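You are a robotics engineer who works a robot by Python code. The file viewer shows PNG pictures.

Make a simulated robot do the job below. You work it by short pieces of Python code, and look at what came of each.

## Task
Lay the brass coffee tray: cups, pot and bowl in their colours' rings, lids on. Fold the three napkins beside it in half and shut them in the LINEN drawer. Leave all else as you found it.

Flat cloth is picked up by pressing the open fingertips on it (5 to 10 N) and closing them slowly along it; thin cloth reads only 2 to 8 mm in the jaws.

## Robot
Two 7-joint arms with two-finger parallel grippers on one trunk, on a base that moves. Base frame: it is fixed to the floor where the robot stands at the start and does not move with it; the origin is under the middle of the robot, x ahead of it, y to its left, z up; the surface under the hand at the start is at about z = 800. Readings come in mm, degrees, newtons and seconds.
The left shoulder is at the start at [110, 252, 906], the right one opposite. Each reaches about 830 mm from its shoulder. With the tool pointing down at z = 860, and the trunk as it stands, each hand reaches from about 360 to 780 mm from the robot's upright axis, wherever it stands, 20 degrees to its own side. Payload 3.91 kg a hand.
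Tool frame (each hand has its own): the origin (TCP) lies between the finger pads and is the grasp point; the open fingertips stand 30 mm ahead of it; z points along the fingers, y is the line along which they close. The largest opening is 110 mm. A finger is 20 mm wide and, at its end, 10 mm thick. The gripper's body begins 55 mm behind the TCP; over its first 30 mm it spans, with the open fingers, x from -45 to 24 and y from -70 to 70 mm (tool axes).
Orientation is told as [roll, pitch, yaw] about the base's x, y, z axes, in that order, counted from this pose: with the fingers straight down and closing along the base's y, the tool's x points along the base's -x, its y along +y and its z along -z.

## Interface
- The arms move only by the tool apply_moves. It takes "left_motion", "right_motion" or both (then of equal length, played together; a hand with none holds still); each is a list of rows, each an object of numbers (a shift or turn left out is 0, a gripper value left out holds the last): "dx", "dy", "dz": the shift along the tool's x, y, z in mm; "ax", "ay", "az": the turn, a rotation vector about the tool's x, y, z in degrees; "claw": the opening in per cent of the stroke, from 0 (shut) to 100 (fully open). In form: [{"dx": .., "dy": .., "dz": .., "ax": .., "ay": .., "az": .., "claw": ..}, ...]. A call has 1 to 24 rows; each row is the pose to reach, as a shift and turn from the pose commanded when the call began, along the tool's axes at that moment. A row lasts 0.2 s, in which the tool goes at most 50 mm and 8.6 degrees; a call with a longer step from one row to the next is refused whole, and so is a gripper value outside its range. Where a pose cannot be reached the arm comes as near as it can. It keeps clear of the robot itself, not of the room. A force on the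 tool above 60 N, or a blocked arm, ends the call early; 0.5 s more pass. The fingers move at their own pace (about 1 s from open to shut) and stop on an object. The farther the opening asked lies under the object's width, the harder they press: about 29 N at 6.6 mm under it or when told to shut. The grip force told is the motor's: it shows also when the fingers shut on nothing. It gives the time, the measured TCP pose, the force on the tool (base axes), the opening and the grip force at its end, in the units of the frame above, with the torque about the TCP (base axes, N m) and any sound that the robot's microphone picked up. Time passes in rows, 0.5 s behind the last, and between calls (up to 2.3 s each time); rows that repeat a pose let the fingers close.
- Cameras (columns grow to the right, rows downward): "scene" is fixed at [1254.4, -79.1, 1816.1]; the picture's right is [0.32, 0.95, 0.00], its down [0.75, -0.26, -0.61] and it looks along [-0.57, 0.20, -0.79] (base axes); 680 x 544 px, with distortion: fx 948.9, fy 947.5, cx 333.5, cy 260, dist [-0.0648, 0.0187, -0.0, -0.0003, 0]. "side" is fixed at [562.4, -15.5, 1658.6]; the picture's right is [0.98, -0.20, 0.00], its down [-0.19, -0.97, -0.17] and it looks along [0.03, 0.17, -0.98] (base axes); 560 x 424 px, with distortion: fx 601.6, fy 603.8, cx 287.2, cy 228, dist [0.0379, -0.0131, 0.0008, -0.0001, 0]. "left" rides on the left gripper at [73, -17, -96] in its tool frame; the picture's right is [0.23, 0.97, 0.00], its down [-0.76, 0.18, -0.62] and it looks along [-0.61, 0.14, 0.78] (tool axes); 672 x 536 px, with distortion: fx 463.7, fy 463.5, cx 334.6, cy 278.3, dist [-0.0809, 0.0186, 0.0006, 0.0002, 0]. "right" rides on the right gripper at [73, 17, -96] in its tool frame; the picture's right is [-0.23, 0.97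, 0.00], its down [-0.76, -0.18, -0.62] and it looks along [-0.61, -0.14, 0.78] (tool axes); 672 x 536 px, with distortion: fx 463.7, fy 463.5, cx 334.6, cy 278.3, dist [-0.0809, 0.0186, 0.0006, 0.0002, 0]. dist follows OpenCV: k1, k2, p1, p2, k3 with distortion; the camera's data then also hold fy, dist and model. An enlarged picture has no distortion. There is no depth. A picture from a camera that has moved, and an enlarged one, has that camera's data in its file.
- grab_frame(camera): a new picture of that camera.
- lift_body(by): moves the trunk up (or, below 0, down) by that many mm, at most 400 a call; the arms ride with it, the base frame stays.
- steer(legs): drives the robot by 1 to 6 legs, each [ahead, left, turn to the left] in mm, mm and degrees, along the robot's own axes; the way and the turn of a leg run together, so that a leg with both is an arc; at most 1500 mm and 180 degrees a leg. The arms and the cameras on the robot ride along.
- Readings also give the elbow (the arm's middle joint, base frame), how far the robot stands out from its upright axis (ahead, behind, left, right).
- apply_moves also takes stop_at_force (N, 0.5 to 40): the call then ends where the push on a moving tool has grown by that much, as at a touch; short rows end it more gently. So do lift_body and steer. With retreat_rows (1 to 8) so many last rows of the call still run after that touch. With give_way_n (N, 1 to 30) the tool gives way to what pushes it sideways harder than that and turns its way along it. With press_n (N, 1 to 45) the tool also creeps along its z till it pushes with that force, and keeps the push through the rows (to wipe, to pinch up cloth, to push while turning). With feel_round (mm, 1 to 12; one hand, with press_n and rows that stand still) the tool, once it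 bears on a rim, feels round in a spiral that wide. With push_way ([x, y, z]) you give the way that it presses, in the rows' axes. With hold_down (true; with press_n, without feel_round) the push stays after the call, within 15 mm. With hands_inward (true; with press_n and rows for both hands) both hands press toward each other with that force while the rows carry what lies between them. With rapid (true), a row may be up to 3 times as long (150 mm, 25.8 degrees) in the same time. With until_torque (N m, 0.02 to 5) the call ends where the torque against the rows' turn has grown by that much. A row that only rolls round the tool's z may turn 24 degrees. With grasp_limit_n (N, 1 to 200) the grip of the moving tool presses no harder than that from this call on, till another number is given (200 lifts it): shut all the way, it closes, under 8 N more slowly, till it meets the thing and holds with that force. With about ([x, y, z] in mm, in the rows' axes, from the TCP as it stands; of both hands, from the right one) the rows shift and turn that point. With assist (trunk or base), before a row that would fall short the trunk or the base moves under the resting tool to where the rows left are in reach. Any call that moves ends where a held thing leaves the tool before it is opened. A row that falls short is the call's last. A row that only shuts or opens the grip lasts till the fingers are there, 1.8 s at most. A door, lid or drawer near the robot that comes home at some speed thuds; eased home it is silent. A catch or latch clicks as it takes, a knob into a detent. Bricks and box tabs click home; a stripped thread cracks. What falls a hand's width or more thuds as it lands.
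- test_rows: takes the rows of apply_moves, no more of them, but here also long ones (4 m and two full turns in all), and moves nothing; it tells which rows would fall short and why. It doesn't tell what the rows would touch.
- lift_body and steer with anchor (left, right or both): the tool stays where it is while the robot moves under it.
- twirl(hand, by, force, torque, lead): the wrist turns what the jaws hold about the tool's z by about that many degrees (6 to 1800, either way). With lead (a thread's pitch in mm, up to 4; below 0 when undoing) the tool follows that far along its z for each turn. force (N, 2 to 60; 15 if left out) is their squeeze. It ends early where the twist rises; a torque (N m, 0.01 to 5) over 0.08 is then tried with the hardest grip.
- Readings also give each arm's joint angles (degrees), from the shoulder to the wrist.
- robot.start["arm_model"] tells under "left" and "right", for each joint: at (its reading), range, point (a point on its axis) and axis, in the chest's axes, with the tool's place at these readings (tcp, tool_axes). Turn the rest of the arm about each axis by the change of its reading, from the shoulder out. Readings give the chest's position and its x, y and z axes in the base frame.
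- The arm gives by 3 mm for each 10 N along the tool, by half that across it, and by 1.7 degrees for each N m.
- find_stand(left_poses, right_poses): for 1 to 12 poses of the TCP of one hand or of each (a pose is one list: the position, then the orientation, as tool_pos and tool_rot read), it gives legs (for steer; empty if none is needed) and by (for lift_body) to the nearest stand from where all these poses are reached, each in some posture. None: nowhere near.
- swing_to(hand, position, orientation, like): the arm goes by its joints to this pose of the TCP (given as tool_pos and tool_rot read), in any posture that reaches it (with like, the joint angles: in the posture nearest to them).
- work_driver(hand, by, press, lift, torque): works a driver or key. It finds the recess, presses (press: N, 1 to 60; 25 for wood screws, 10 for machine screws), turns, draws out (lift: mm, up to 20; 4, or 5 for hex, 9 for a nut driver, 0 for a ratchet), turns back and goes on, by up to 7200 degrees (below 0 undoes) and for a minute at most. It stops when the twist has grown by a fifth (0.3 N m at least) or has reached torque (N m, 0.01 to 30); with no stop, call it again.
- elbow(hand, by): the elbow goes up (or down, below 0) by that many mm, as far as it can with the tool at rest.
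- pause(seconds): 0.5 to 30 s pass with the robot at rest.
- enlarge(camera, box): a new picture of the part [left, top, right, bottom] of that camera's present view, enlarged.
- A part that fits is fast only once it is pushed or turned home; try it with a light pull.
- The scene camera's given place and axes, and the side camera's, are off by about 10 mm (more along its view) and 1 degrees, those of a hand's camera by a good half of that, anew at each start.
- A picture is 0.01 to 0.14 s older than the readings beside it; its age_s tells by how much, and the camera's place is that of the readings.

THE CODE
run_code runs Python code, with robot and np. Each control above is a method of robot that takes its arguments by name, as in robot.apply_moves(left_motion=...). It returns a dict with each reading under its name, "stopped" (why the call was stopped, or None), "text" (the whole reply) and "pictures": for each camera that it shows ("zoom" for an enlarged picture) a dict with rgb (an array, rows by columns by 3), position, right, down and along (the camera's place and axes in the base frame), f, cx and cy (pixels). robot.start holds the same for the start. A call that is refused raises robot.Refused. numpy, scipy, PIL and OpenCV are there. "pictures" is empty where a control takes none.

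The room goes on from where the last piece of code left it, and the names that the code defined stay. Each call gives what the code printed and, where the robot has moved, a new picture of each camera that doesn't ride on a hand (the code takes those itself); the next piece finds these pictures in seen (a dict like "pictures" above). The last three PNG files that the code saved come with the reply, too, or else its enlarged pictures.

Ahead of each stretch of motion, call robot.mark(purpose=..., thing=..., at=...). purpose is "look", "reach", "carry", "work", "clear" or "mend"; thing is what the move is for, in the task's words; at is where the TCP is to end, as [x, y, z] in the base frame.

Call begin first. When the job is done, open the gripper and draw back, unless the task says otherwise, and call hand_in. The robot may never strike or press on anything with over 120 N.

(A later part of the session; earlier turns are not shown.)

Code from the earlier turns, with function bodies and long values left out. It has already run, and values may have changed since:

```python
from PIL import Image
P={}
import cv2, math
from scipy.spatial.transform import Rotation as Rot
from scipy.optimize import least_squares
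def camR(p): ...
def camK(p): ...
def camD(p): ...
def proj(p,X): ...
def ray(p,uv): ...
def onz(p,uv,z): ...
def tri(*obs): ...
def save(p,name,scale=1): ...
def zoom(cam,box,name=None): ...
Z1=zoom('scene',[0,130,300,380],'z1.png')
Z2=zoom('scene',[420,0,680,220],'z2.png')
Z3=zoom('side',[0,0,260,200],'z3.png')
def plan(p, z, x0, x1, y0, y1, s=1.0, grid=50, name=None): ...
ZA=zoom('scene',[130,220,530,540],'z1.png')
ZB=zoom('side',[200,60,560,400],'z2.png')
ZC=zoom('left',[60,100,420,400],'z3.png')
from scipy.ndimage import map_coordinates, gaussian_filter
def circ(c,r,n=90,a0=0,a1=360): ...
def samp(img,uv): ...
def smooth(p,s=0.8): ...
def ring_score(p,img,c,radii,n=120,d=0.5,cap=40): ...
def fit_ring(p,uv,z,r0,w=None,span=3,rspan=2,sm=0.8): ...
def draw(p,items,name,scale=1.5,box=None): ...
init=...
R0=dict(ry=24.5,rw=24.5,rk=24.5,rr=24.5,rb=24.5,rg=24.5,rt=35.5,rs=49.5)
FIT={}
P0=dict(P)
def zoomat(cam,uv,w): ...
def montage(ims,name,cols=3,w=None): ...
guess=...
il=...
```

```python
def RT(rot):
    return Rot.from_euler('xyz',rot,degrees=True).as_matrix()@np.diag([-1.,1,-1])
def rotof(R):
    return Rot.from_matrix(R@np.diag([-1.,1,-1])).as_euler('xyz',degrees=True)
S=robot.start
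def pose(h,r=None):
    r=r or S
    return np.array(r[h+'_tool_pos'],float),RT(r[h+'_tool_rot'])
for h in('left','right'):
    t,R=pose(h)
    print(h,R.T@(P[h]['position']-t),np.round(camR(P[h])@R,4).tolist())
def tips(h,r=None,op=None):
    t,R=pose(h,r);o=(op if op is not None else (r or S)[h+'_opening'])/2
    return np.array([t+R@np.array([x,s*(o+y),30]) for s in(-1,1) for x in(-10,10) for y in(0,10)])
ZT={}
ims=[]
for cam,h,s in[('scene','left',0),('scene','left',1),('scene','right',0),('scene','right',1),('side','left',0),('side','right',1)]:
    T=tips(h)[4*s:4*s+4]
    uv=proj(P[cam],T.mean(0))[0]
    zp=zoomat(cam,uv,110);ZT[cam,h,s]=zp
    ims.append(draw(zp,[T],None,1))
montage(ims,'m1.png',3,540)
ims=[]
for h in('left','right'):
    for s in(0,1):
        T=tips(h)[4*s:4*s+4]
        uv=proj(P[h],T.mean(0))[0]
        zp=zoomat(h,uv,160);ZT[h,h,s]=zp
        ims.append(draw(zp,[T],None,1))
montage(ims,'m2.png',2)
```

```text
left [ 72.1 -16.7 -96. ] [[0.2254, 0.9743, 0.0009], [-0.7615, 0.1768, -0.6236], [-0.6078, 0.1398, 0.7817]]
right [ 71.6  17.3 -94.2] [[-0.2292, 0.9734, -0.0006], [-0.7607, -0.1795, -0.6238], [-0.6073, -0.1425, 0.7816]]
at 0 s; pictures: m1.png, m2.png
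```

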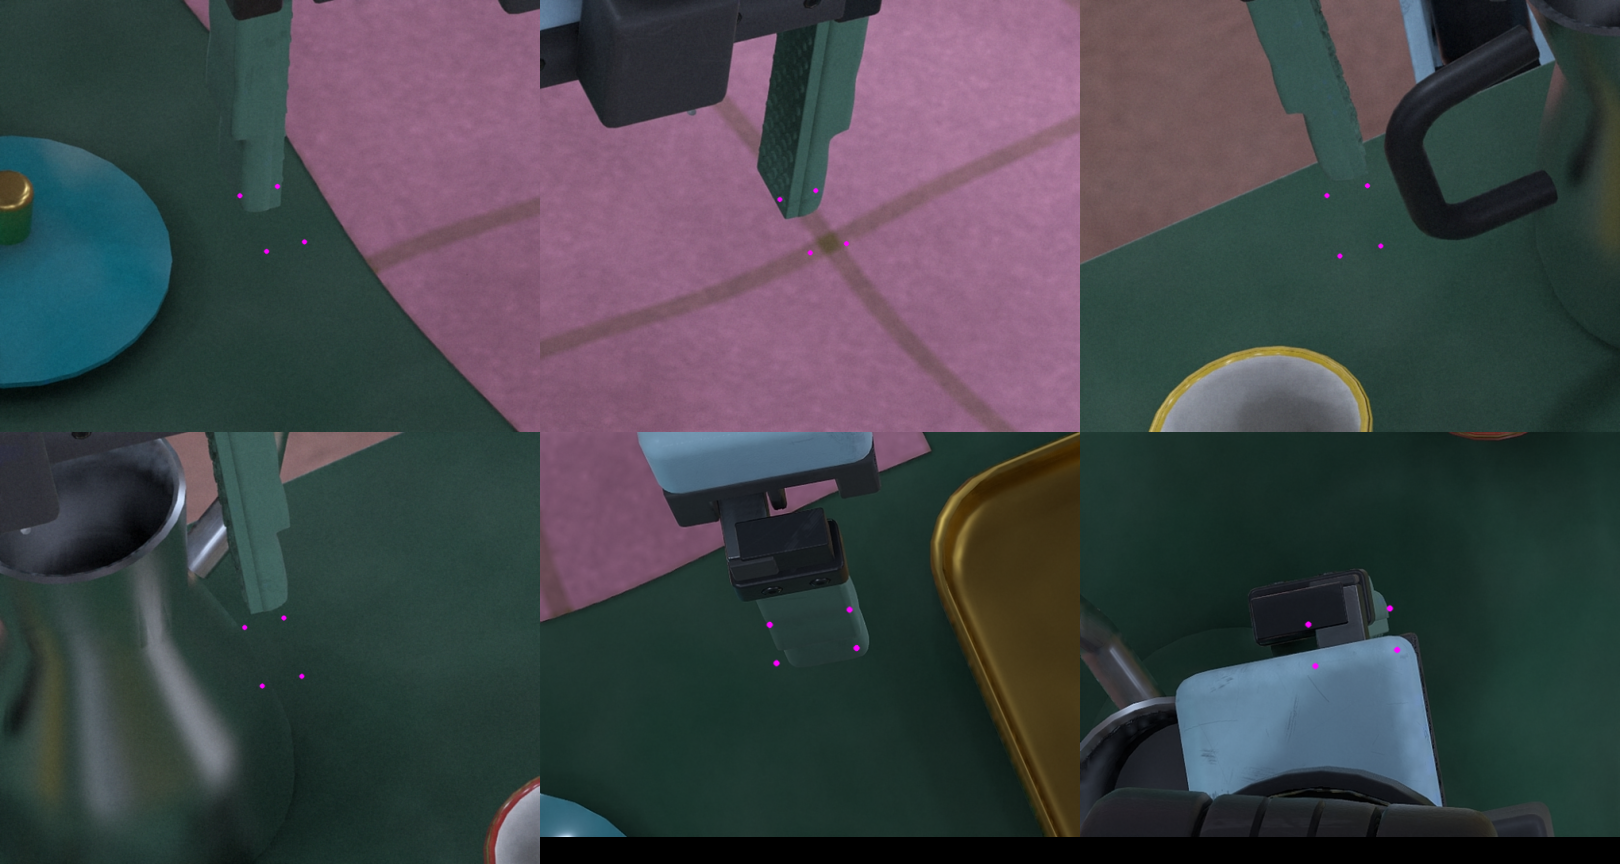

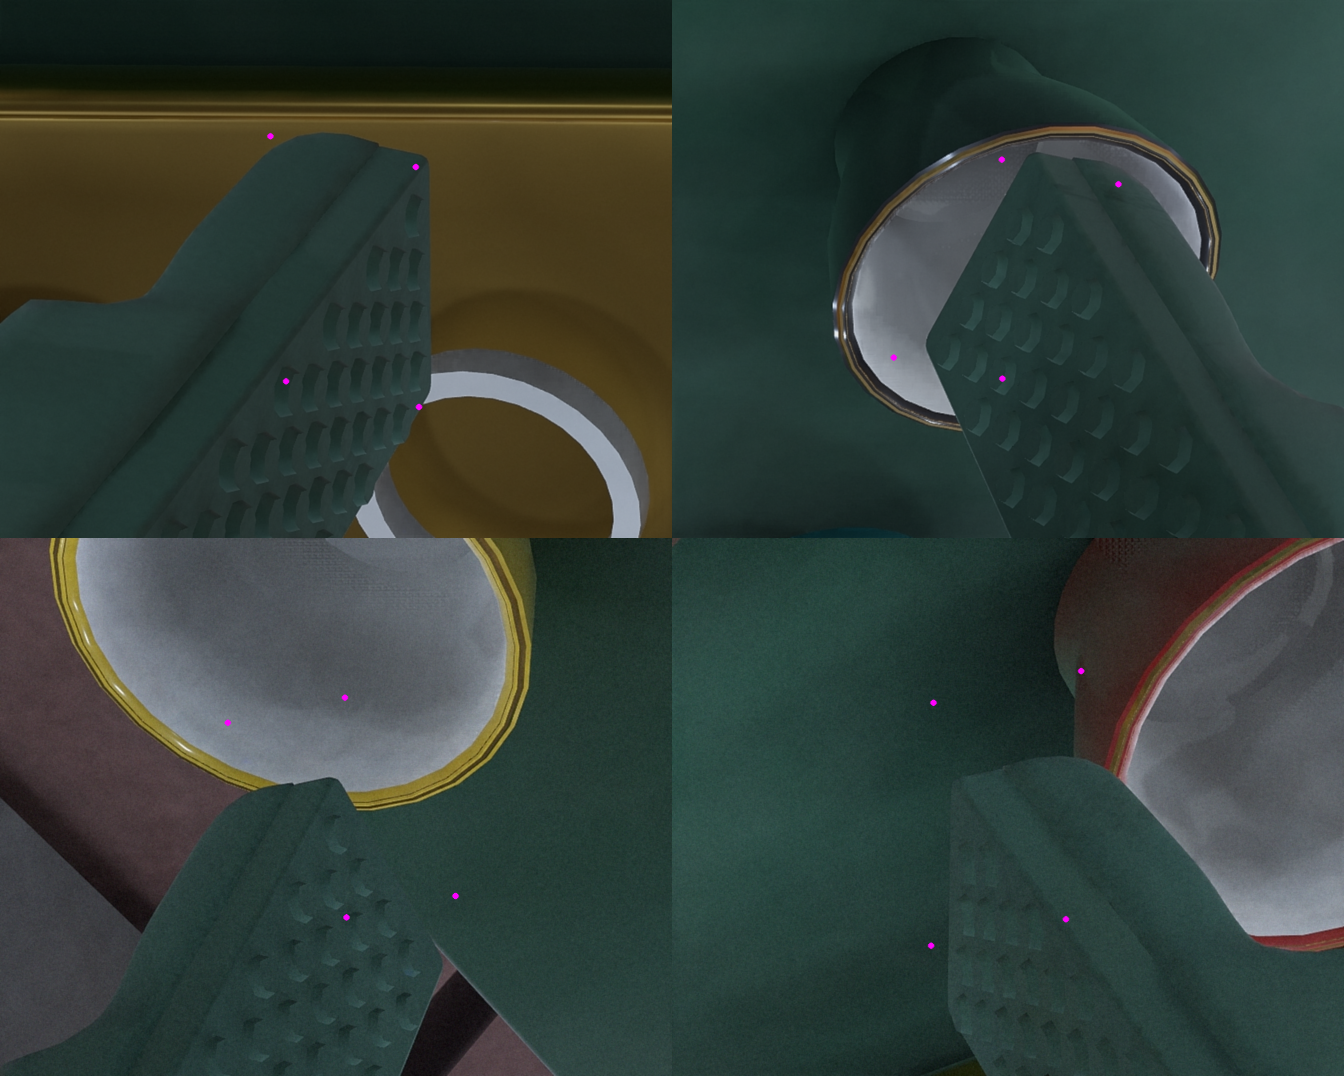

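```python
NOM={h:(np.array([73,-17 if h=='left' else 17,-96.]),None) for h in('left','right')}
# nominal mount rotation (camera axes in tool frame), symmetric average
Ml=camR(P0['left'])@pose('left')[1];Mr=camR(P0['right'])@pose('right')[1]
Fy=np.diag([1.,-1,1]);Fx=np.diag([-1.,1,1])
Ma=(Ml+Fx@Mr@Fy)/2;u,s,vt=np.linalg.svd(Ma);Ma=u@vt
MNOM={'left':Ma,'right':Fx@Ma@Fy};TNOM={'left':np.array([73,-17,-96.]),'right':np.array([73,17,-96.])}
def normuv(p,uv):
    uv=np.atleast_2d(np.array(uv,float))
    return cv2.undistortPointsIter(uv.reshape(-1,1,2),camK(p),camD(p),None,None,(3,50,1e-9)).reshape(-1,2)[0]
SHOTS={}   # shot id -> (cam, position, R)
OBS=[]     # (shot, point, normalized uv, sigma(rad), angular radius or None, radius class)
def addshot(sid,cam,p): SHOTS[sid]=(cam,np.array(p['position'],float),camR(p))
for c in P0: addshot(c if c in('scene','side') else c+'0',c,P0[c])
def addcirc(sid,name,p,c,r=None,rc=None,sig=0.3):
    Xc=camR(p)@(c-p['position']);d=np.linalg.norm(Xc)
    OBS.append((sid,name,Xc[:2]/Xc[2],sig/d,None if r is None else r/Xc[2],rc))
def addpt(sid,name,p,uv,sig_px=1.0):
    OBS.append((sid,name,normuv(p,uv),sig_px/p['f'],None,None))
sidof={'A':'scene','B':'side','C':'left0','D':'right0','scene':'scene','side':'side','left':'left0','right':'right0'}
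for (k,n),(p,c,r) in FIT.items():
    sid=sidof[k]
    if n[0]=='r': addcirc(sid,n,p,c,r,'ring' if n not in('rt','rs') else n,0.2)
    elif n[0]=='c':
        if (k,n)==('side','cb') or (k,n)==('left','ck'): addcirc(sid,n,p,c,sig=1.0)
        else: addcirc(sid,n,p,c,r if r<26 else None,'cup',0.3 if r<26 else 0.7)
    elif n=='bowl':
        addcirc(sid,n,p,c,sig=0.8)
    else: addcirc(sid,n,p,c,r,n,0.5)
TOOLOBS=[]  # (shot, toolshot, point in tool frame, normuv, sigma)
def addtool(sid,tsid,X,p,uv,sig): TOOLOBS.append((sid,tsid,np.array(X,float),normuv(p,uv),sig/p['f']))
for h,s,x,uv in[('left',0,10,(428,156)),('left',0,-10,(431,395)),('left',1,10,(364,151)),('left',1,-10,(254,343)),('right',0,10,(337,238)),('right',0,-10,(443,422)),('right',1,10,(281,240)),('right',1,-10,(276,480))]:
    addtool(h+'0',h+'0',[x,55*(2*s-1),30],ZT[h,h,s],uv,4)
k=680/540
for h,s,x,uv in[('left',0,-10,(280,206)),('left',1,-10,(246,219)),('left',1,10,(217,167)),('right',0,-10,(288,175)),('right',1,-10,(249,181))]:
    addtool('scene',h+'0',[x,55*(2*s-1),30],ZT['scene',h,s],np.array(uv)*k,4)
addtool('side','left0',[0,-65,29],ZT['side','left',0],np.array([288,230])*560/540,6)
CAL={}
def bundle(verbose=True):
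    cams=['scene','side','left','right'];hs=[s for s in SHOTS if SHOTS[s][0] in('left','right')]
    names=sorted({o[1] for o in OBS});rcs=sorted({o[5] for o in OBS if o[4] is not None})
    X0={}
    for n in names:
        if n in CAL.get('X',{}): X0[n]=CAL['X'][n];continue
        o=[o for o in OBS if o[1]==n][-1];_,t,R=SHOTS[o[0]];d=R.T@np.r_[o[2],1]
        X0[n]=t+d*((855 if n[0]=='c' else 810)-t[2])/d[2]
    x0=np.r_[np.zeros(24+6*len(hs)),np.concatenate([X0[n] for n in names]),np.full(len(rcs),30.),810,855]
    i0=24+6*len(hs);i1=i0+3*len(names)
    def unpack(x):
        cp={};tp={}
        E=Rot.from_rotvec(np.radians(x[:i0].reshape(-1,6)[:,3:])).as_matrix();D=x[:i0].reshape(-1,6)[:,:3]
        for s,(cam,t,R) in SHOTS.items():
            j=cams.index(cam)
            if j<2: cp[s]=(t+R.T@D[j],E[j]@R)
            else:
                Rt=R.T@MNOM[cam];tt=t-Rt@TNOM[cam];m=4+hs.index(s)
                Rt=E[m]@Rt;tt=tt+D[m];tp[s]=(tt,Rt)
                cp[s]=(tt+Rt@(TNOM[cam]+D[j]),E[j]@MNOM[cam]@Rt.T)
        return cp,tp,dict(zip(names,x[i0:i1].reshape(-1,3))),dict(zip(rcs,x[i1:-2])),E,D
    def res(x,detail=False):
        cp,tp,X,RC,E,D=unpack(x);r=[];lab=[]
        for s,n,uv,sg,ar,rc in OBS:
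            t,R=cp[s];c=R@(X[n]-t);r+=list((c[:2]/c[2]-uv)/sg);lab+=[(s,n)]*2
            if ar is not None: r.append((ar*c[2]-RC[rc])/0.2);lab.append((s,n,'r'))
        for s,ts,Xt,uv,sg in TOOLOBS:
            t,R=cp[s];tt,Rt=tp[ts];c=R@(tt+Rt@Xt-t);r+=list((c[:2]/c[2]-uv)/sg);lab+=[(s,ts,tuple(Xt))]*2
        for n in names:
            if n[0]=='r' and len(n)==2: r.append((X[n][2]-x[-2])/0.15);lab.append((n,'z'))
            if n[0]=='c' and len(n)==2: r.append((X[n][2]-x[-1])/0.3);lab.append((n,'z'))
            if n[0]=='t': r.append((X[n][2]-(x[-2]-9))/2);lab.append((n,'z'))
        if detail: return r,lab
        pr=x[:i0].reshape(-1,6)/np.array([[7,7,12,.7,.7,.7]]*2+[[3.5,3.5,3.5,.45,.45,.45]]*2+[[2,2,2,.25,.25,.25]]*len(hs))
        return np.r_[r,pr.ravel()]
    sol=least_squares(res,x0,loss='soft_l1',f_scale=2.0,x_scale='jac')
    cp,tp,X,RC,E,D=unpack(sol.x)
    CAL.update(X=X,RC=RC,E={c:E[j] for j,c in enumerate(cams)},D={c:D[j] for j,c in enumerate(cams)},T={s:sol.x[24+6*j:30+6*j] for j,s in enumerate(hs)},zr=sol.x[-2],zc=sol.x[-1])
    if verbose:
        for j,c in enumerate(cams): print(c,np.round(sol.x[6*j:6*j+6],2).tolist())
        for s in hs: print(s,np.round(CAL['T'][s],2).tolist())
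        print({n:np.round(X[n],1).tolist() for n in names});print({k:round(float(v),2) for k,v in RC.items()},sol.x[-2:],'cost',sol.cost)
        r,lab=res(sol.x,True);print([(l,round(float(v),1)) for l,v in zip(lab,r) if abs(v)>2.5])
def fix(p,cam):
    q=dict(p);R=camR(p);t=np.array(p['position'],float)
    if cam in('scene','side'): t=t+R.T@CAL['D'][cam]
    else: t=t+R.T@MNOM[cam]@CAL['D'][cam]
    R=CAL['E'][cam]@R
    q.update(position=t,right=R[0],down=R[1],along=R[2]);return q
bundle()
```

```text
scene [-3.98, -4.95, -3.72, 0.98, -0.48, 0.4]
side [0.24, 1.53, -6.41, -0.07, -0.08, 0.22]
left [-3.27, -1.35, 1.21, -0.13, -0.01, -0.2]
right [2.31, -0.06, 7.75, 0.25, -0.26, -0.13]
left0 [1.49, -1.4, -4.73, -0.07, 0.12, 0.13]
right0 [-1.09, 1.87, 3.41, 0.17, -0.12, 0.04]
{'bowl': [700.8, 425.4, 850.0], 'cb': [929.1, -77.1, 846.7], 'cg': [826.2, 371.6, 846.6], 'ck': [584.7, 396.0, 846.7], 'cr': [533.6, 45.7, 846.7], 'cw': [887.5, 98.3, 846.8], 'cy': [504.5, -183.6, 846.7], 'lb': [403.5, 180.9, 809.4], 'lp': [581.7, -114.6, 809.1], 'rb': [738.5, 203.6, 812.1], 'rg': [755.4, 126.5, 812.1], 'rk': [655.1, 104.6, 812.1], 'rr': [721.6, 280.8, 812.2], 'rs': [787.7, 7.2, 812.1], 'rt': [667.9, -19.1, 812.1], 'rw': [638.0, 181.8, 812.1], 'ry': [621.1, 258.9, 812.2]}
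{'cup': 25.65, 'lb': 47.48, 'lp': 31.58, 'ring': 24.39, 'rs': 49.1, 'rt': 35.22} [812.1 846.7] cost 27.188126297967194
[]
at 0 s; pictures: none, as the robot has not moved
```

```python
X=CAL['X']
def sideview(p,c,z0,z1,rmax,s=6,name=None,grid=10):
    # resample on the vertical plane through c that faces the camera
    v=np.array(c[:2])-np.array(p['position'][:2]);v/=np.linalg.norm(v);u=np.array([v[1],-v[0]])
    rs=np.arange(-rmax,rmax,1/s);zs=np.arange(z1,z0,-1/s)
    Z,Rr=np.meshgrid(zs,rs,indexing='ij')
    pts=np.c_[c[0]+Rr.ravel()*u[0],c[1]+Rr.ravel()*u[1],Z.ravel()]
    uv=proj(p,pts).astype(np.float32).reshape(Z.shape+(2,))
    im=cv2.remap(p['rgb'],uv[...,0],uv[...,1],cv2.INTER_CUBIC);ov=im.copy()
    for z in range(int(math.ceil(z0/grid)*grid),int(z1),grid):
        r=int((z1-z)*s);cv2.line(ov,(0,r),(im.shape[1],r),(255,255,255),1)
        for I in(im,ov): cv2.putText(I,str(z),(2,r-2),0,0.4,(255,255,0),1)
    for y in range(-int(rmax//grid)*grid,int(rmax),grid):
        cc=int((y+rmax)*s);cv2.line(ov,(cc,0),(cc,im.shape[0]),(255,255,255),1)
        for I in(im,ov): cv2.putText(I,str(y),(cc+2,12),0,0.4,(255,255,0),1)
    return cv2.addWeighted(im,0.75,ov,0.25,0)
def rev(c,prof,n=40): return [circ([c[0],c[1],z],r,n) for r,z in prof]
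ims=[]
for n in('cy','cr','cw'):
    p=fix(FIT['scene',n][0],'scene');ims.append(draw(p,rev(X[n],[(28.5,846.7),(19,802)]),None,2,(170,130,510,480)))
montage(ims,'m1.png',3,540)
zb=fix(zoomat('scene',(565,290),120),'scene');zl=fix(FIT['scene','lb'][0],'scene');zq=fix(FIT['scene','lp'][0],'scene')
montage([draw(zb,rev(X['bowl'],[(45,850),(29,802)]),None,1),draw(zl,rev(X['lb'],[(47.5,809.4),(7,835)]),None,1),draw(zq,rev(X['lp'],[(31.5,809.1),(7,840)]),None,1)],'m2.png',3,540)
zp=fix(zoomat('scene',(135,215),170),'scene');zs=fix(zoomat('side',(190,365),120),'side')
montage([zp,zs],'m3.png',2)
```

```text
at 0 s; pictures: m1.png, m2.png, m3.png
```

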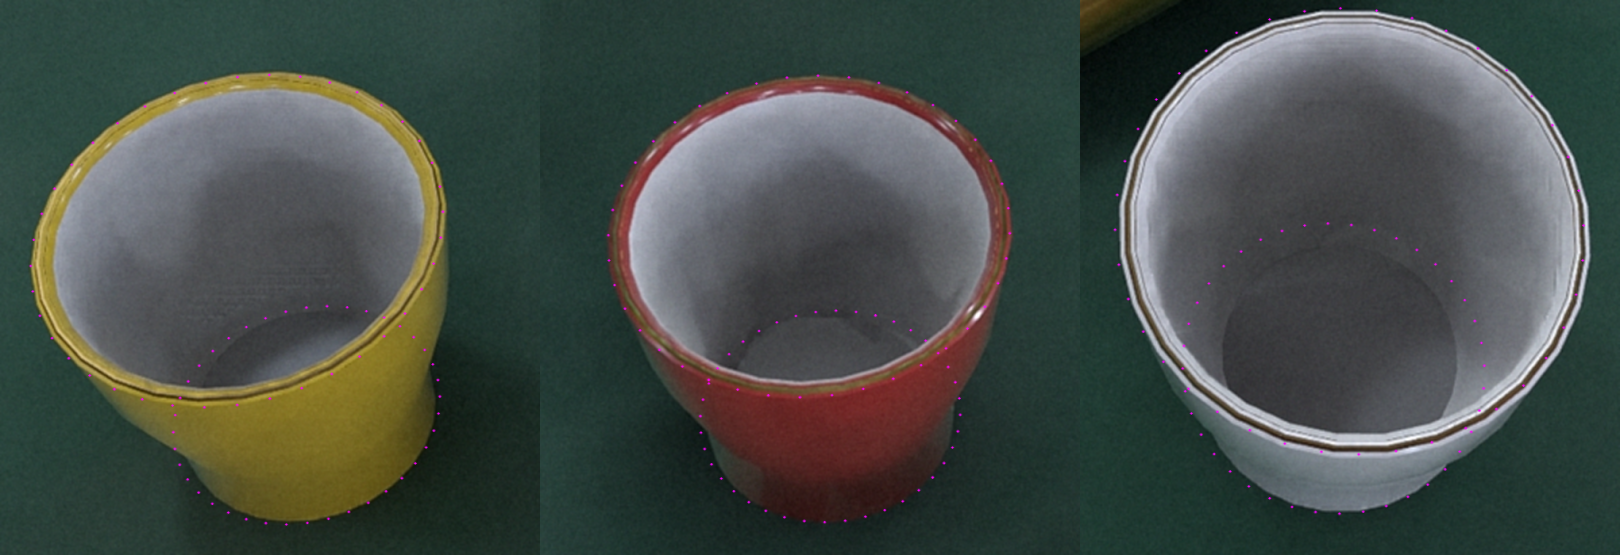

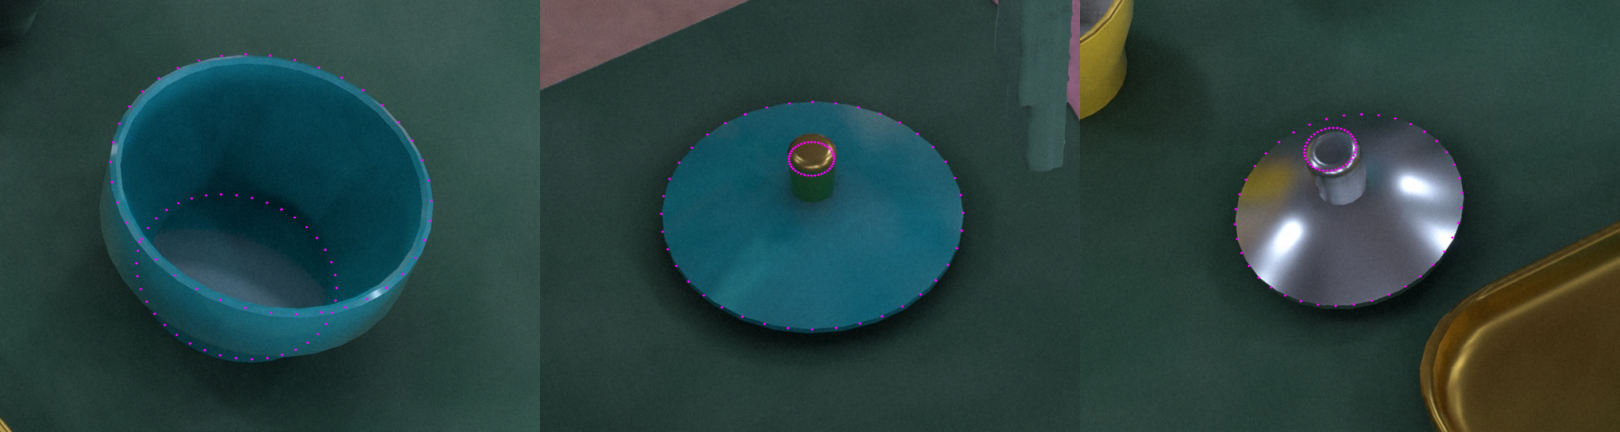

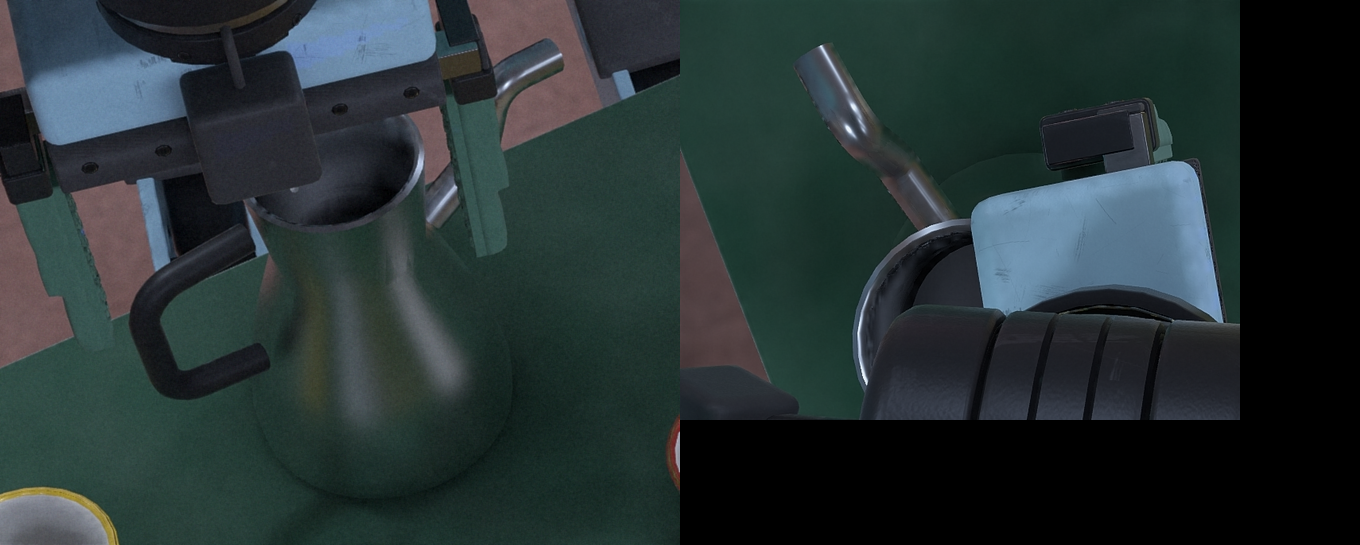

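```python
F0={c:fix(P0[c],c) for c in P0}
# pot rim: manual points on outer edge
def fit3d(obs,x0):
    # obs: list of (p, uv points) on a horizontal circle
    def f(x):
        r=[]
        for p,uv in obs:
            q=onz(p,uv,x[2]);r+=list(np.hypot(q[:,0]-x[0],q[:,1]-x[1])-x[3])
        return r
    s=least_squares(f,x0);return s.x,np.abs(s.fun).max()
pr=[(249,10),(252,55),(272,98),(310,130),(360,145),(410,135),(450,105),(478,55),(486,10)]
ps=[(246,200),(265,222),(310,233),(360,229),(400,205),(422,165),(418,130)]
pd=[(290,220),(245,225),(205,250),(180,295),(173,340),(183,380)]
pot,e=fit3d([(F0['right'],pr),(zp,ps),(zs,pd)],[430,-60,930,30]);print(pot,e)
print('spout tip',tri((zp,(556,55)),(zs,(135,55))))
# napkin corners
Z2f=fix(Z2,'scene');Z3f=fix(Z3,'side')
print('pink far-right',tri((F0['left'],(395,144)),(Z3f,(505,245)),(fix(ZA,'scene'),(516,32))))
print('pink near-right',onz(Z3f,(174,372),802),'near-left',tri((Z3f,(63,70)),(Z2f,(155,176))),'far-left',onz(Z2f,(396,428),802))
print('white',onz(Z2f,[(201,151),(489,30),(444,397),(468,213)],802))
print('orange',onz(Z2f,[(501,438)],802))
print('table corner L',onz(Z2f,(484,0),801),'R',onz(fix(Z1,'scene'),(4,291),801),'front edge',onz(Z3f,[(20,75),(150,418)],801))
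print('handle',[onz(Z3f,[(30,100),(80,234)],z) for z in(780,740,700)])
montage([draw(zp,rev(pot,[(pot[3],pot[2]),(43,801),(46,820),(26,900)]),None,1),draw(zs,rev(pot,[(pot[3],pot[2]),(43,801),(46,820)]),None,1)],'m1.png',2)
Image.fromarray(sideview(zp,pot,790,960,100,5)).save('m2.png')
zh=zoom('side',[0,20,110,130],'m3.png')
```

```text
[439.  -62.1 922.   29.7] 1.9390877921204144
spout tip (array([410.4,  17.4, 914.8]), [0.5, 0.5])
pink far-right (array([552. , 313.3, 802.1]), [2.1, 2.0, 0.4])
pink near-right [[308.9 263.9 802. ]] near-left (array([260.3, 504.3, 803.5]), [0.5, 0.5]) far-left [[502.8 552.7 802. ]]
white [[246.  544.  802. ]
 [195.7 783.3 802. ]
 [489.6 591.6 802. ]
 [352.6 682.  802. ]]
orange [[529.3 608.  802. ]]
table corner L [[164.9 796.6 801. ]] R [[ 404.8 -259.6  801. ]] front edge [[228.3 507.2 801. ]
 [287.9 234.7 801. ]]
handle [array([[225.2, 498.6, 780. ],
       [249. , 387.2, 780. ]]), array([[210. , 522. , 740. ],
       [234.9, 405.5, 740. ]]), array([[194.8, 545.3, 700. ],
       [220.7, 423.9, 700. ]])]
at 0 s; pictures: m1.png, m2.png, m3.png
```

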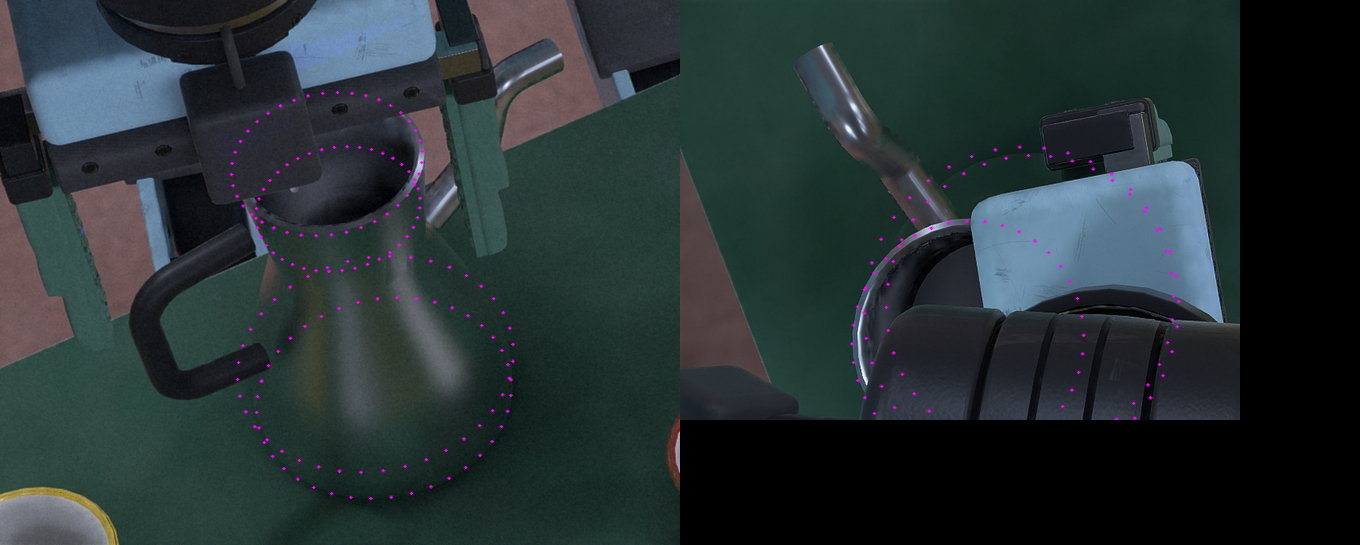

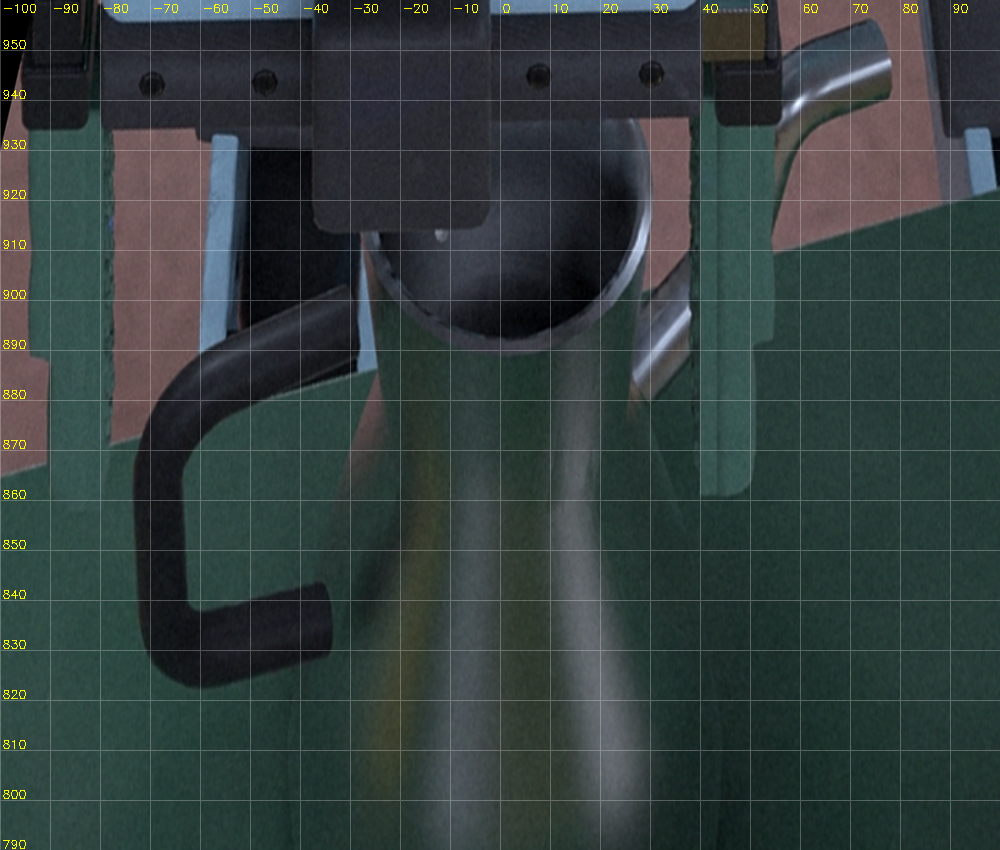

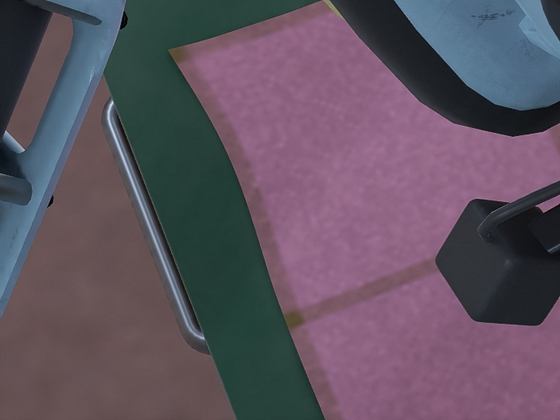

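```python
zoom('side',[0,180,260,424],'z1.png');zoom('scene',[60,0,400,230],'z2.png')
def rel(h,pos,rot,cur=None):
    t,R=cur or pose(h)
    R2=RT(rot) if np.ndim(rot)==1 else rot
    d=R.T@(np.array(pos,float)-t);a=np.degrees(Rot.from_matrix(R.T@R2).as_rotvec())
    return dict(dx=float(d[0]),dy=float(d[1]),dz=float(d[2]),ax=float(a[0]),ay=float(a[1]),az=float(a[2]))
for h,pos,rot in[('right',[929,-77,850],[0,0,0]),('right',[929,-77,850],[0,-25,0]),('right',[887,98,850],[0,0,0]),('right',[787,7,920],[0,0,0]),('left',[826,372,850],[0,0,0]),('left',[887,98,850],[0,0,0]),('left',[755,126,860],[0,0,0])]:
    r=robot.test_rows(**{h+'_motion':[rel(h,pos,rot)]})
    print(h,pos,rot,r['text'])
print(r.keys())
print(robot.find_stand(right_poses=[[929,-77,850,0,0,0],[929,-77,920,0,0,0]]))
```

```text
right [929, -77, 850] [0, 0, 0] right hand would fall short: row 1 (row 1: the arm is stretched; short by 238.0 mm and 0.0 degrees; no clear posture reaches the last pose from here; it does with the base 300.0 mm ahead and 0.0 to the left; with assist the robot looks for a place from which the rows are in reach)
right [929, -77, 850] [0, -25, 0] right hand would fall short: row 1 (row 1: the arm is stretched; short by 180.0 mm and 10.0 degrees; no clear posture reaches the last pose from here; it does with the base 200.0 mm ahead and 0.0 to the left; with assist the robot looks for a place from which the rows are in reach)
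right [887, 98, 850] [0, 0, 0] right hand would fall short: row 1 (row 1: the arm would meet the robot's body; short by 255.0 mm and 0.0 degrees; no clear posture reaches the last pose from here; it does with the base 212.0 mm ahead and 212.0 to the left; with assist the robot looks for a place from which the rows are in reach)
right [787, 7, 920] [0, 0, 0] right hand would fall short: row 1 (row 1: the arm would meet the robot's body; short by 126.0 mm and 0.0 degrees; no clear posture reaches the last pose from here; it does with the base 200.0 mm ahead and 0.0 to the left; with assist the robot looks for a place from which the rows are in reach)
left [826, 372, 850] [0, 0, 0] left hand would fall short: row 1 (row 1: the arm is stretched; short by 119.0 mm and 0.0 degrees; no clear posture reaches the last pose from here; it does with the base 200.0 mm ahead and 0.0 to the left; with assist the robot looks for a place from which the rows are in reach)
left [887, 98, 850] [0, 0, 0] left hand would fall short: row 1 (row 1: the arm is stretched; short by 196.0 mm and 0.0 degrees; no clear posture reaches the last pose from here; it does with the base 300.0 mm ahead and 0.0 to the left; with assist the robot looks for a place from which the rows are in reach)
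left [755, 126, 860] [0, 0, 0] left hand would fall short: row 1 (row 1: the arm is stretched; short by 39.0 mm and 0.0 degrees; no clear posture reaches the last pose from here; it does with the base 100.0 mm ahead and 0.0 to the left; it does with the tool turned by [0.0, -30.0, 0.0] degrees about the base axes; with assist the robot looks for a place from which the rows are in reach)
dict_keys(['stopped', 'text', 'left hand would fall short', 'pictures'])
{'stopped': None, 'text': 'legs: [[225.0, 75.0, 0.0], [0.0, 0.0, 30.0]]\nby: 200.0', 'legs': [[225.0, 75.0, 0.0], [0.0, 0.0, 30.0]], 'by': 200.0, 'pictures': {}}
at 0 s; pictures: scene, side, z1.png, z2.png
```

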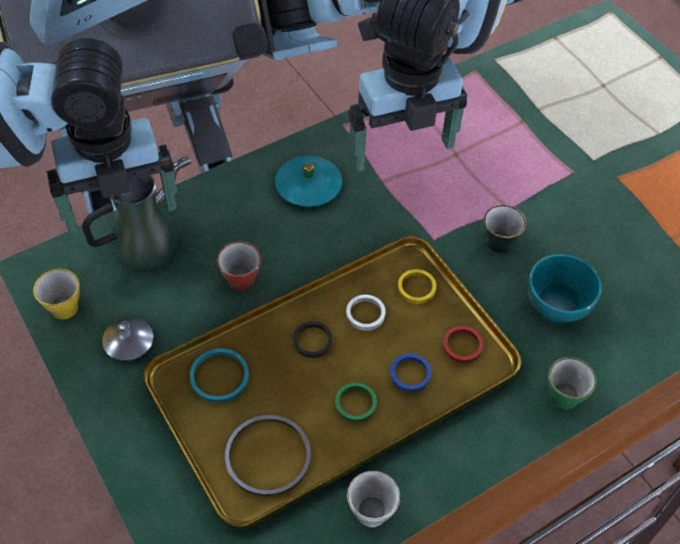

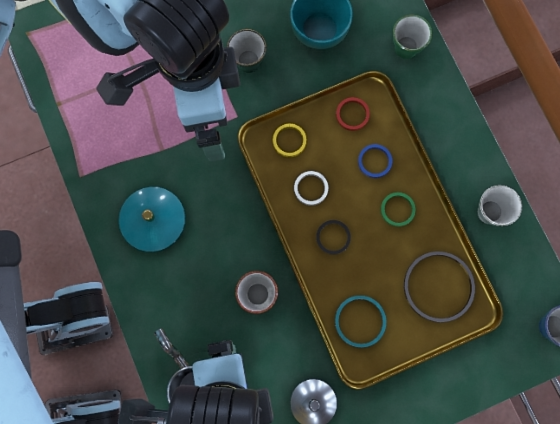

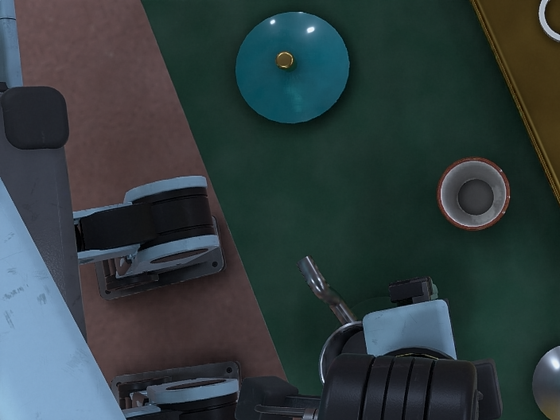

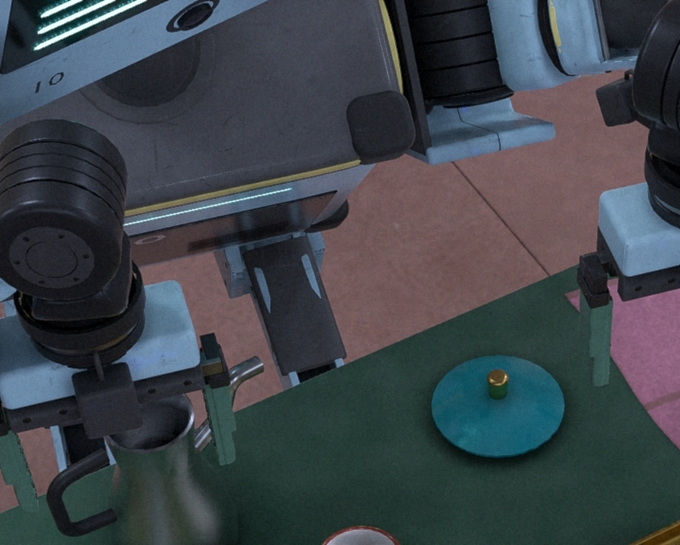

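```python
zk=fix(zoom('side',[0,270,150,424],'z1.png'),'side');zc=fix(zoom('scene',[90,60,270,200],'z2.png'),'scene')
zs1=fix(zoom('side',[0,180,260,424]),'side');zs2=fix(zoom('scene',[60,0,400,230]),'scene')
print('foot plate',onz(zs1,[(225,270),(103,298),(240,362),(112,376)],10))
for z in(300,400,500,600): print(z,onz(zs1,[(205,176),(218,250),(240,385)],z))
print('chest pad',tri((zs1,(36,118)),(zs2,(380,127))))
print('chest lower edge',[onz(zs1,[(70,170),(85,340)],z) for z in (800,850,900)])
```

```text
foot plate [[102.9  67.7  10. ]
 [-88.9  61.7  10. ]
 [105.7 -74.6  10. ]
 [-89.8 -57.5  10. ]]
300 [[175.  177.5 300. ]
 [178.2  79.6 300. ]
 [181.6 -92.6 300. ]]
400 [[203.4 163.2 400. ]
 [206.3  72.4 400. ]
 [209.5 -87.1 400. ]]
500 [[231.7 148.8 500. ]
 [234.4  65.3 500. ]
 [237.4 -81.7 500. ]]
600 [[260.1 134.5 600. ]
 [262.6  58.1 600. ]
 [265.2 -76.2 600. ]]
chest pad (array([249.2, 146.7, 947. ]), [0.4, 0.4])
chest lower edge [array([[207.8, 132.2, 800. ],
       [203.6,  -6.6, 800. ]]), array([[228.3, 123.5, 850. ],
       [224.4,  -7.3, 850. ]]), array([[248.8, 114.8, 900. ],
       [245.1,  -8. , 900. ]])]
at 0 s; pictures: z1.png, z2.png
```

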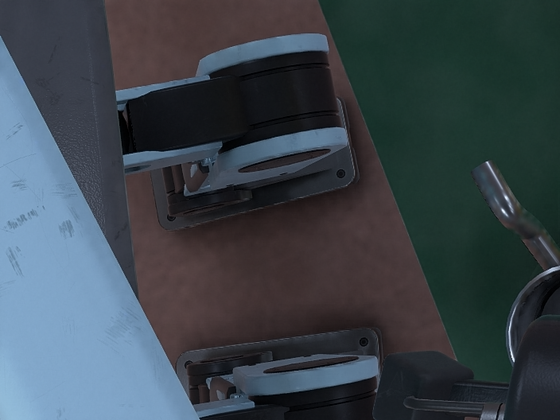

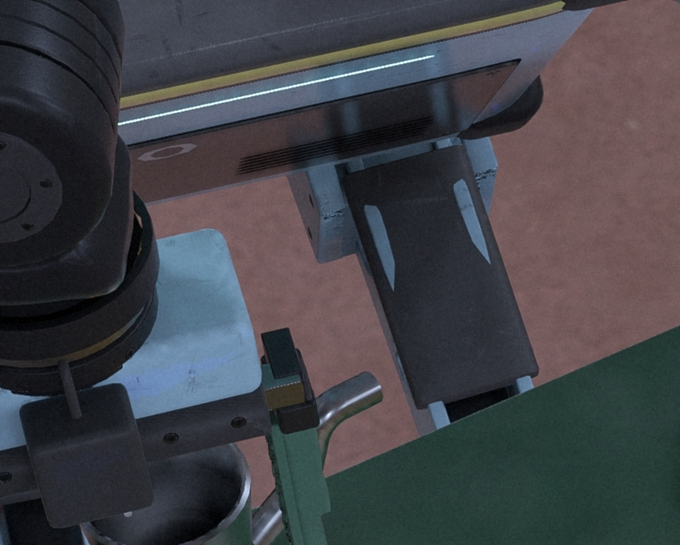

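```python
import time
t0=time.time()
def short(txt):
    import re
    if 'fall short' not in txt or 'fall short: no' in txt: return 'ok'
    m=re.search(r'row \d+: ([^;]*); short by ([\d.]+) mm and ([\d.]+)',txt)
    if not m: return txt[:80]
    return {'the arm is stretched':'S',"the arm would meet the robot's body":'B'}.get(m.group(1),m.group(1)[:25])+m.group(2).split('.')[0]+('*' if 'no clear posture' not in txt else '')
print(robot.test_rows(right_motion=[rel('right',[550,-100,860],[0,0,0])])['text'])
for tilt in(0,25):
    print('tilt',tilt)
    for x in(800,740,680,620,560,440,340):
        row=[]
        for y in(-400,-250,-100,0,80,160):
            yaw=0 if tilt==0 else math.degrees(math.atan2(y+252,x-110))*0.8
            row.append(short(robot.test_rows(right_motion=[rel('right',[x,y,850],[0,-tilt,yaw])])['text']))
        print(x,row)
print(time.time()-t0)
```

```text
every row is in reach
tilt 0
800 ['joint 7 at its end (1 is 112', 'S80', 'S94', 'B127', 'B167', 'B216']
740 ['joint 7 at its end (1 is 44', 'ok', 'S24', 'B67', 'B114', 'B170']
680 ['ok', 'ok', 'ok', 'B4', 'B63', 'B128']
620 ['ok', 'ok', 'ok', 'ok', 'B16', 'B89']
560 ['ok', 'ok', 'ok', 'ok', 'ok', 'B58']
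440 ['ok', 'ok', 'ok', 'ok', 'ok', 'B20*']
340 ['ok', 'ok', 'B6*', 'B6*', 'B8*', 'B22*']
tilt 25
800 ['ok', 'ok', 'ok', 'B43', 'B101', 'B164']
740 ['ok', 'ok', 'ok', 'ok', 'B33', 'B110']
680 ['ok', 'ok', 'ok', 'ok', 'ok', 'B59']
620 ['ok', 'ok', 'ok', 'ok', 'ok', 'B13*']
560 ['ok', 'ok', 'ok', 'ok', 'ok', 'ok']
440 ['ok', 'ok', 'ok', 'ok', 'ok', 'ok']
340 ['joint 4 at its end (1 is 78*', 'joint 4 at its end (1 is 60*', 'B85*', 'B62*', 'B57*', 'B66*']
7.2583160400390625
at 0 s; pictures: scene, side
```

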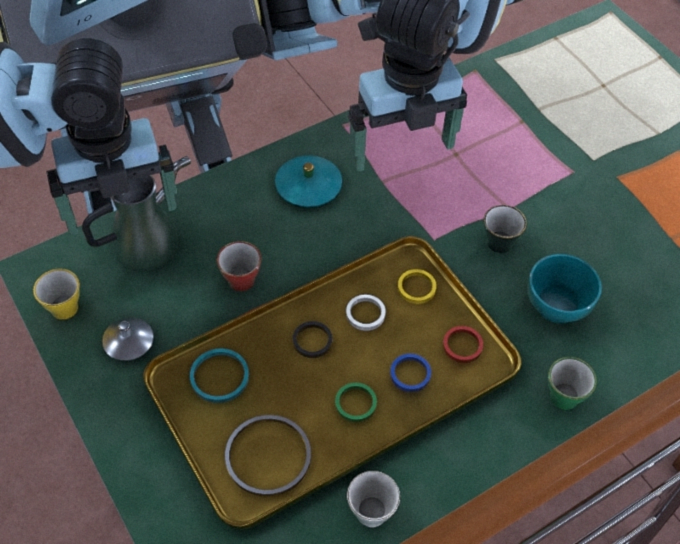

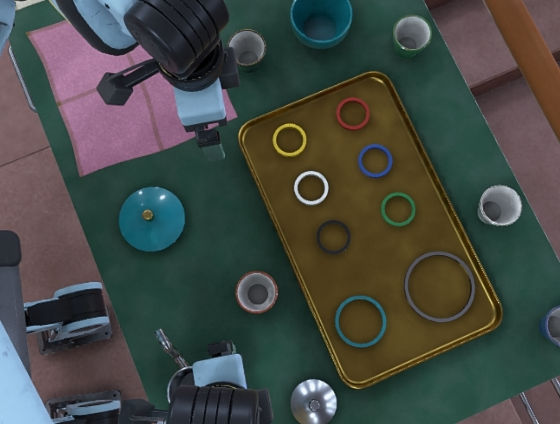

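```python
def show(r,keys=None):
    global S
    S=r
    for k,v in r.items():
        if k in('text','pictures','chest axes') : continue
        if keys is None or any(q in k for q in keys): print(k,v,end='; ')
    print()
robot.mark(purpose='reach',thing='yellow cup',at=[504,-184,845])
r=robot.lift_body(by=180);show(r);print(r['chest axes'])
zoom('side',[0,180,260,424],'z1.png')
```

```text
stopped None; time 2.8; left_tool_pos [517.7, 270.6, 1166.8]; left_tool_rot [0.0, -0.2, -0.3]; left_force [0.1, -0.1, 0.0]; left_ft_torque [0.03, 0.02, 0.0]; left_opening 110.0; left_finger_force 0.1; left_joint angles [149.8, 41.4, -85.9, 82.6, 109.9, -115.1, 46.1]; left_elbow [308.0, 449.9, 1216.9]; right_tool_pos [489.5, -84.1, 1139.4]; right_tool_rot [-0.3, 0.3, -0.3]; right_force [-0.3, 0.2, 0.1]; right_ft_torque [-0.03, -0.04, -0.01]; right_opening 110.0; right_finger_force 0.0; right_joint angles [138.7, 19.5, -71.7, 85.2, -73.5, 115.1, -107.6]; right_elbow [378.0, -336.0, 1193.1]; trunk travel left (down, up) [-348.0, 166.0]; robot x, y, heading [-0.2, -0.8, 0.0]; stands out [570.0, 310.0, 520.0, 410.0]; chest position [56.4, 0.2, 1095.0]; 
[[0.8587, -0.0001, -0.5125], [0.0, 1.0, -0.0001], [0.5125, 0.0001, 0.8587]]
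at 3 s; pictures: scene, side, z1.png
```

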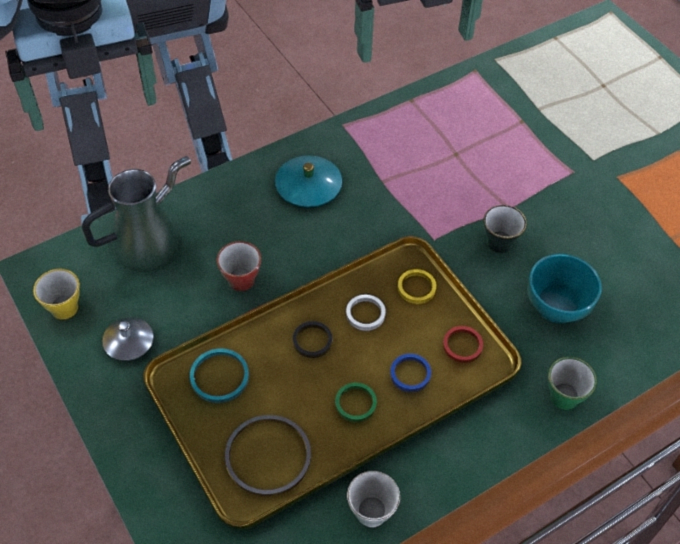

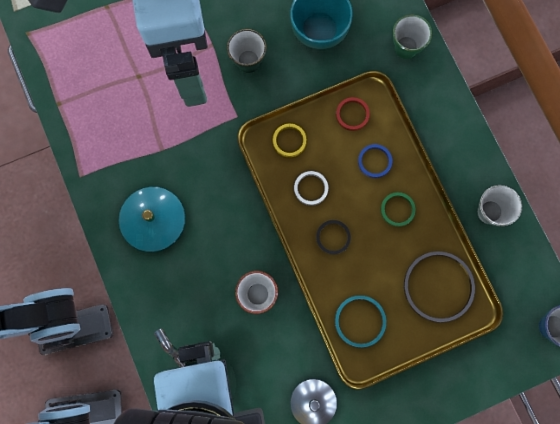

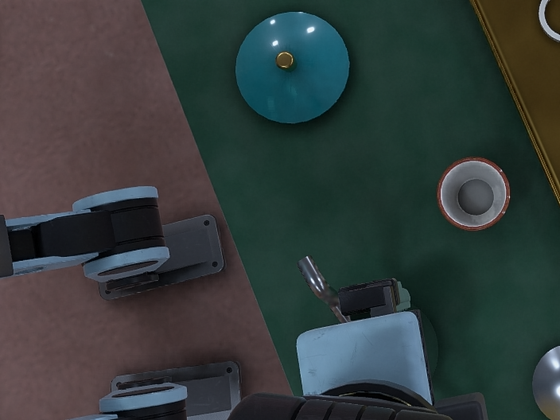

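```python
def grab(cam,name=None):
    p=robot.grab_frame(camera=cam)['pictures'][cam];P[cam]=p
    if name: save(p,name)
    return p
pl=grab('left');prr=grab('right');grab('scene');grab('side')
zs1=fix(zoom('side',[0,180,260,424]),'side')
for z in(400,450,500,550): print(z,onz(zs1,[(158,187),(170,262),(186,388)],z))
def model():
    X=CAL['X'];it=[]
    for n in X:
        if n[0]=='r' and len(n)==2: it.append(circ(X[n],CAL['RC'].get(n,CAL['RC']['ring']),30))
        if n[0]=='c' and len(n)==2: it.append(circ(X[n],CAL['RC']['cup'],30))
        if n in('lb','lp'): it.append(circ(X[n],CAL['RC'][n],30))
    return it
draw(fix(pl,'left'),model(),'m1.png',1.5);draw(fix(prr,'right'),model(),'m2.png',1.5)
for tilt in(0,25):
    print('tilt',tilt)
    for x in(800,740,680,620,560,500,400,320,260):
        row=[]
        for y in(-400,-250,-100,0,80,160):
            yaw=0 if tilt==0 else math.degrees(math.atan2(y+252,x-70))*0.8
            row.append(short(robot.test_rows(right_motion=[rel('right',[x,y,850],[0,-tilt,yaw])])['text']))
        print(x,row)
```

```text
400 [[145.8 160.9 400. ]
 [148.1  69.4 400. ]
 [147.  -78.4 400. ]]
450 [[162.3 153.8 450. ]
 [164.5  65.9 450. ]
 [163.5 -76.  450. ]]
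500 [[178.7 146.7 500. ]
 [180.8  62.5 500. ]
 [179.9 -73.6 500. ]]
550 [[195.2 139.6 550. ]
 [197.2  59.  550. ]
 [196.3 -71.2 550. ]]
tilt 0
800 ['joint 7 at its end (1 is 154', 'S126', 'S145', 'S179', 'B219', 'B269']
740 ['joint 7 at its end (1 is 80', 'joint 7 at its end (1 is 38*', 'S65', 'S107', 'B156', 'B216']
680 ['joint 7 at its end (1 is 5*', 'ok', 'ok', 'B27', 'B90', 'B165']
620 ['ok', 'ok', 'ok', 'ok', 'B20', 'B111']
560 ['ok', 'ok', 'ok', 'ok', 'ok', 'B60']
500 ['ok', 'ok', 'ok', 'ok', 'ok', 'B22']
400 ['ok', 'ok', 'ok', 'ok', 'ok', 'ok']
320 ['ok', 'joint 4 at its end (1 is 12*', 'ok', 'ok', 'ok', 'ok']
260 ['joint 4 at its end (1 is 122*', 'joint 4 at its end (1 is 110*', 'joint 4 at its end (1 is 24*', 'ok', 'ok', 'B25*']
tilt 25
800 ['joint 7 at its end (1 is 35*', 'joint 7 at its end (1 is 10*', 'S36*', 'S83', 'B135', 'B201']
740 ['ok', 'ok', 'ok', 'ok', 'B52', 'B133']
680 ['ok', 'ok', 'ok', 'ok', 'ok', 'B63']
620 ['ok', 'ok', 'ok', 'ok', 'ok', 'ok']
560 ['ok', 'ok', 'ok', 'ok', 'ok', 'ok']
500 ['ok', 'ok', 'ok', 'ok', 'ok', 'ok']
400 ['ok', 'ok', 'ok', 'ok', 'ok', 'ok']
320 ['joint 4 at its end (1 is 150*', 'joint 4 at its end (1 is 121*', 'joint 4 at its end (1 is 66*', 'ok', 'ok', 'ok']
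260 ['joint 4 at its end (1 is 212*', 'joint 4 at its end (1 is 170*', 'joint 4 at its end (1 is 123*', 'joint 4 at its end (1 is 48*', 'ok', 'ok']
at 3 s; pictures: scene, side, m1.png, m2.png
```

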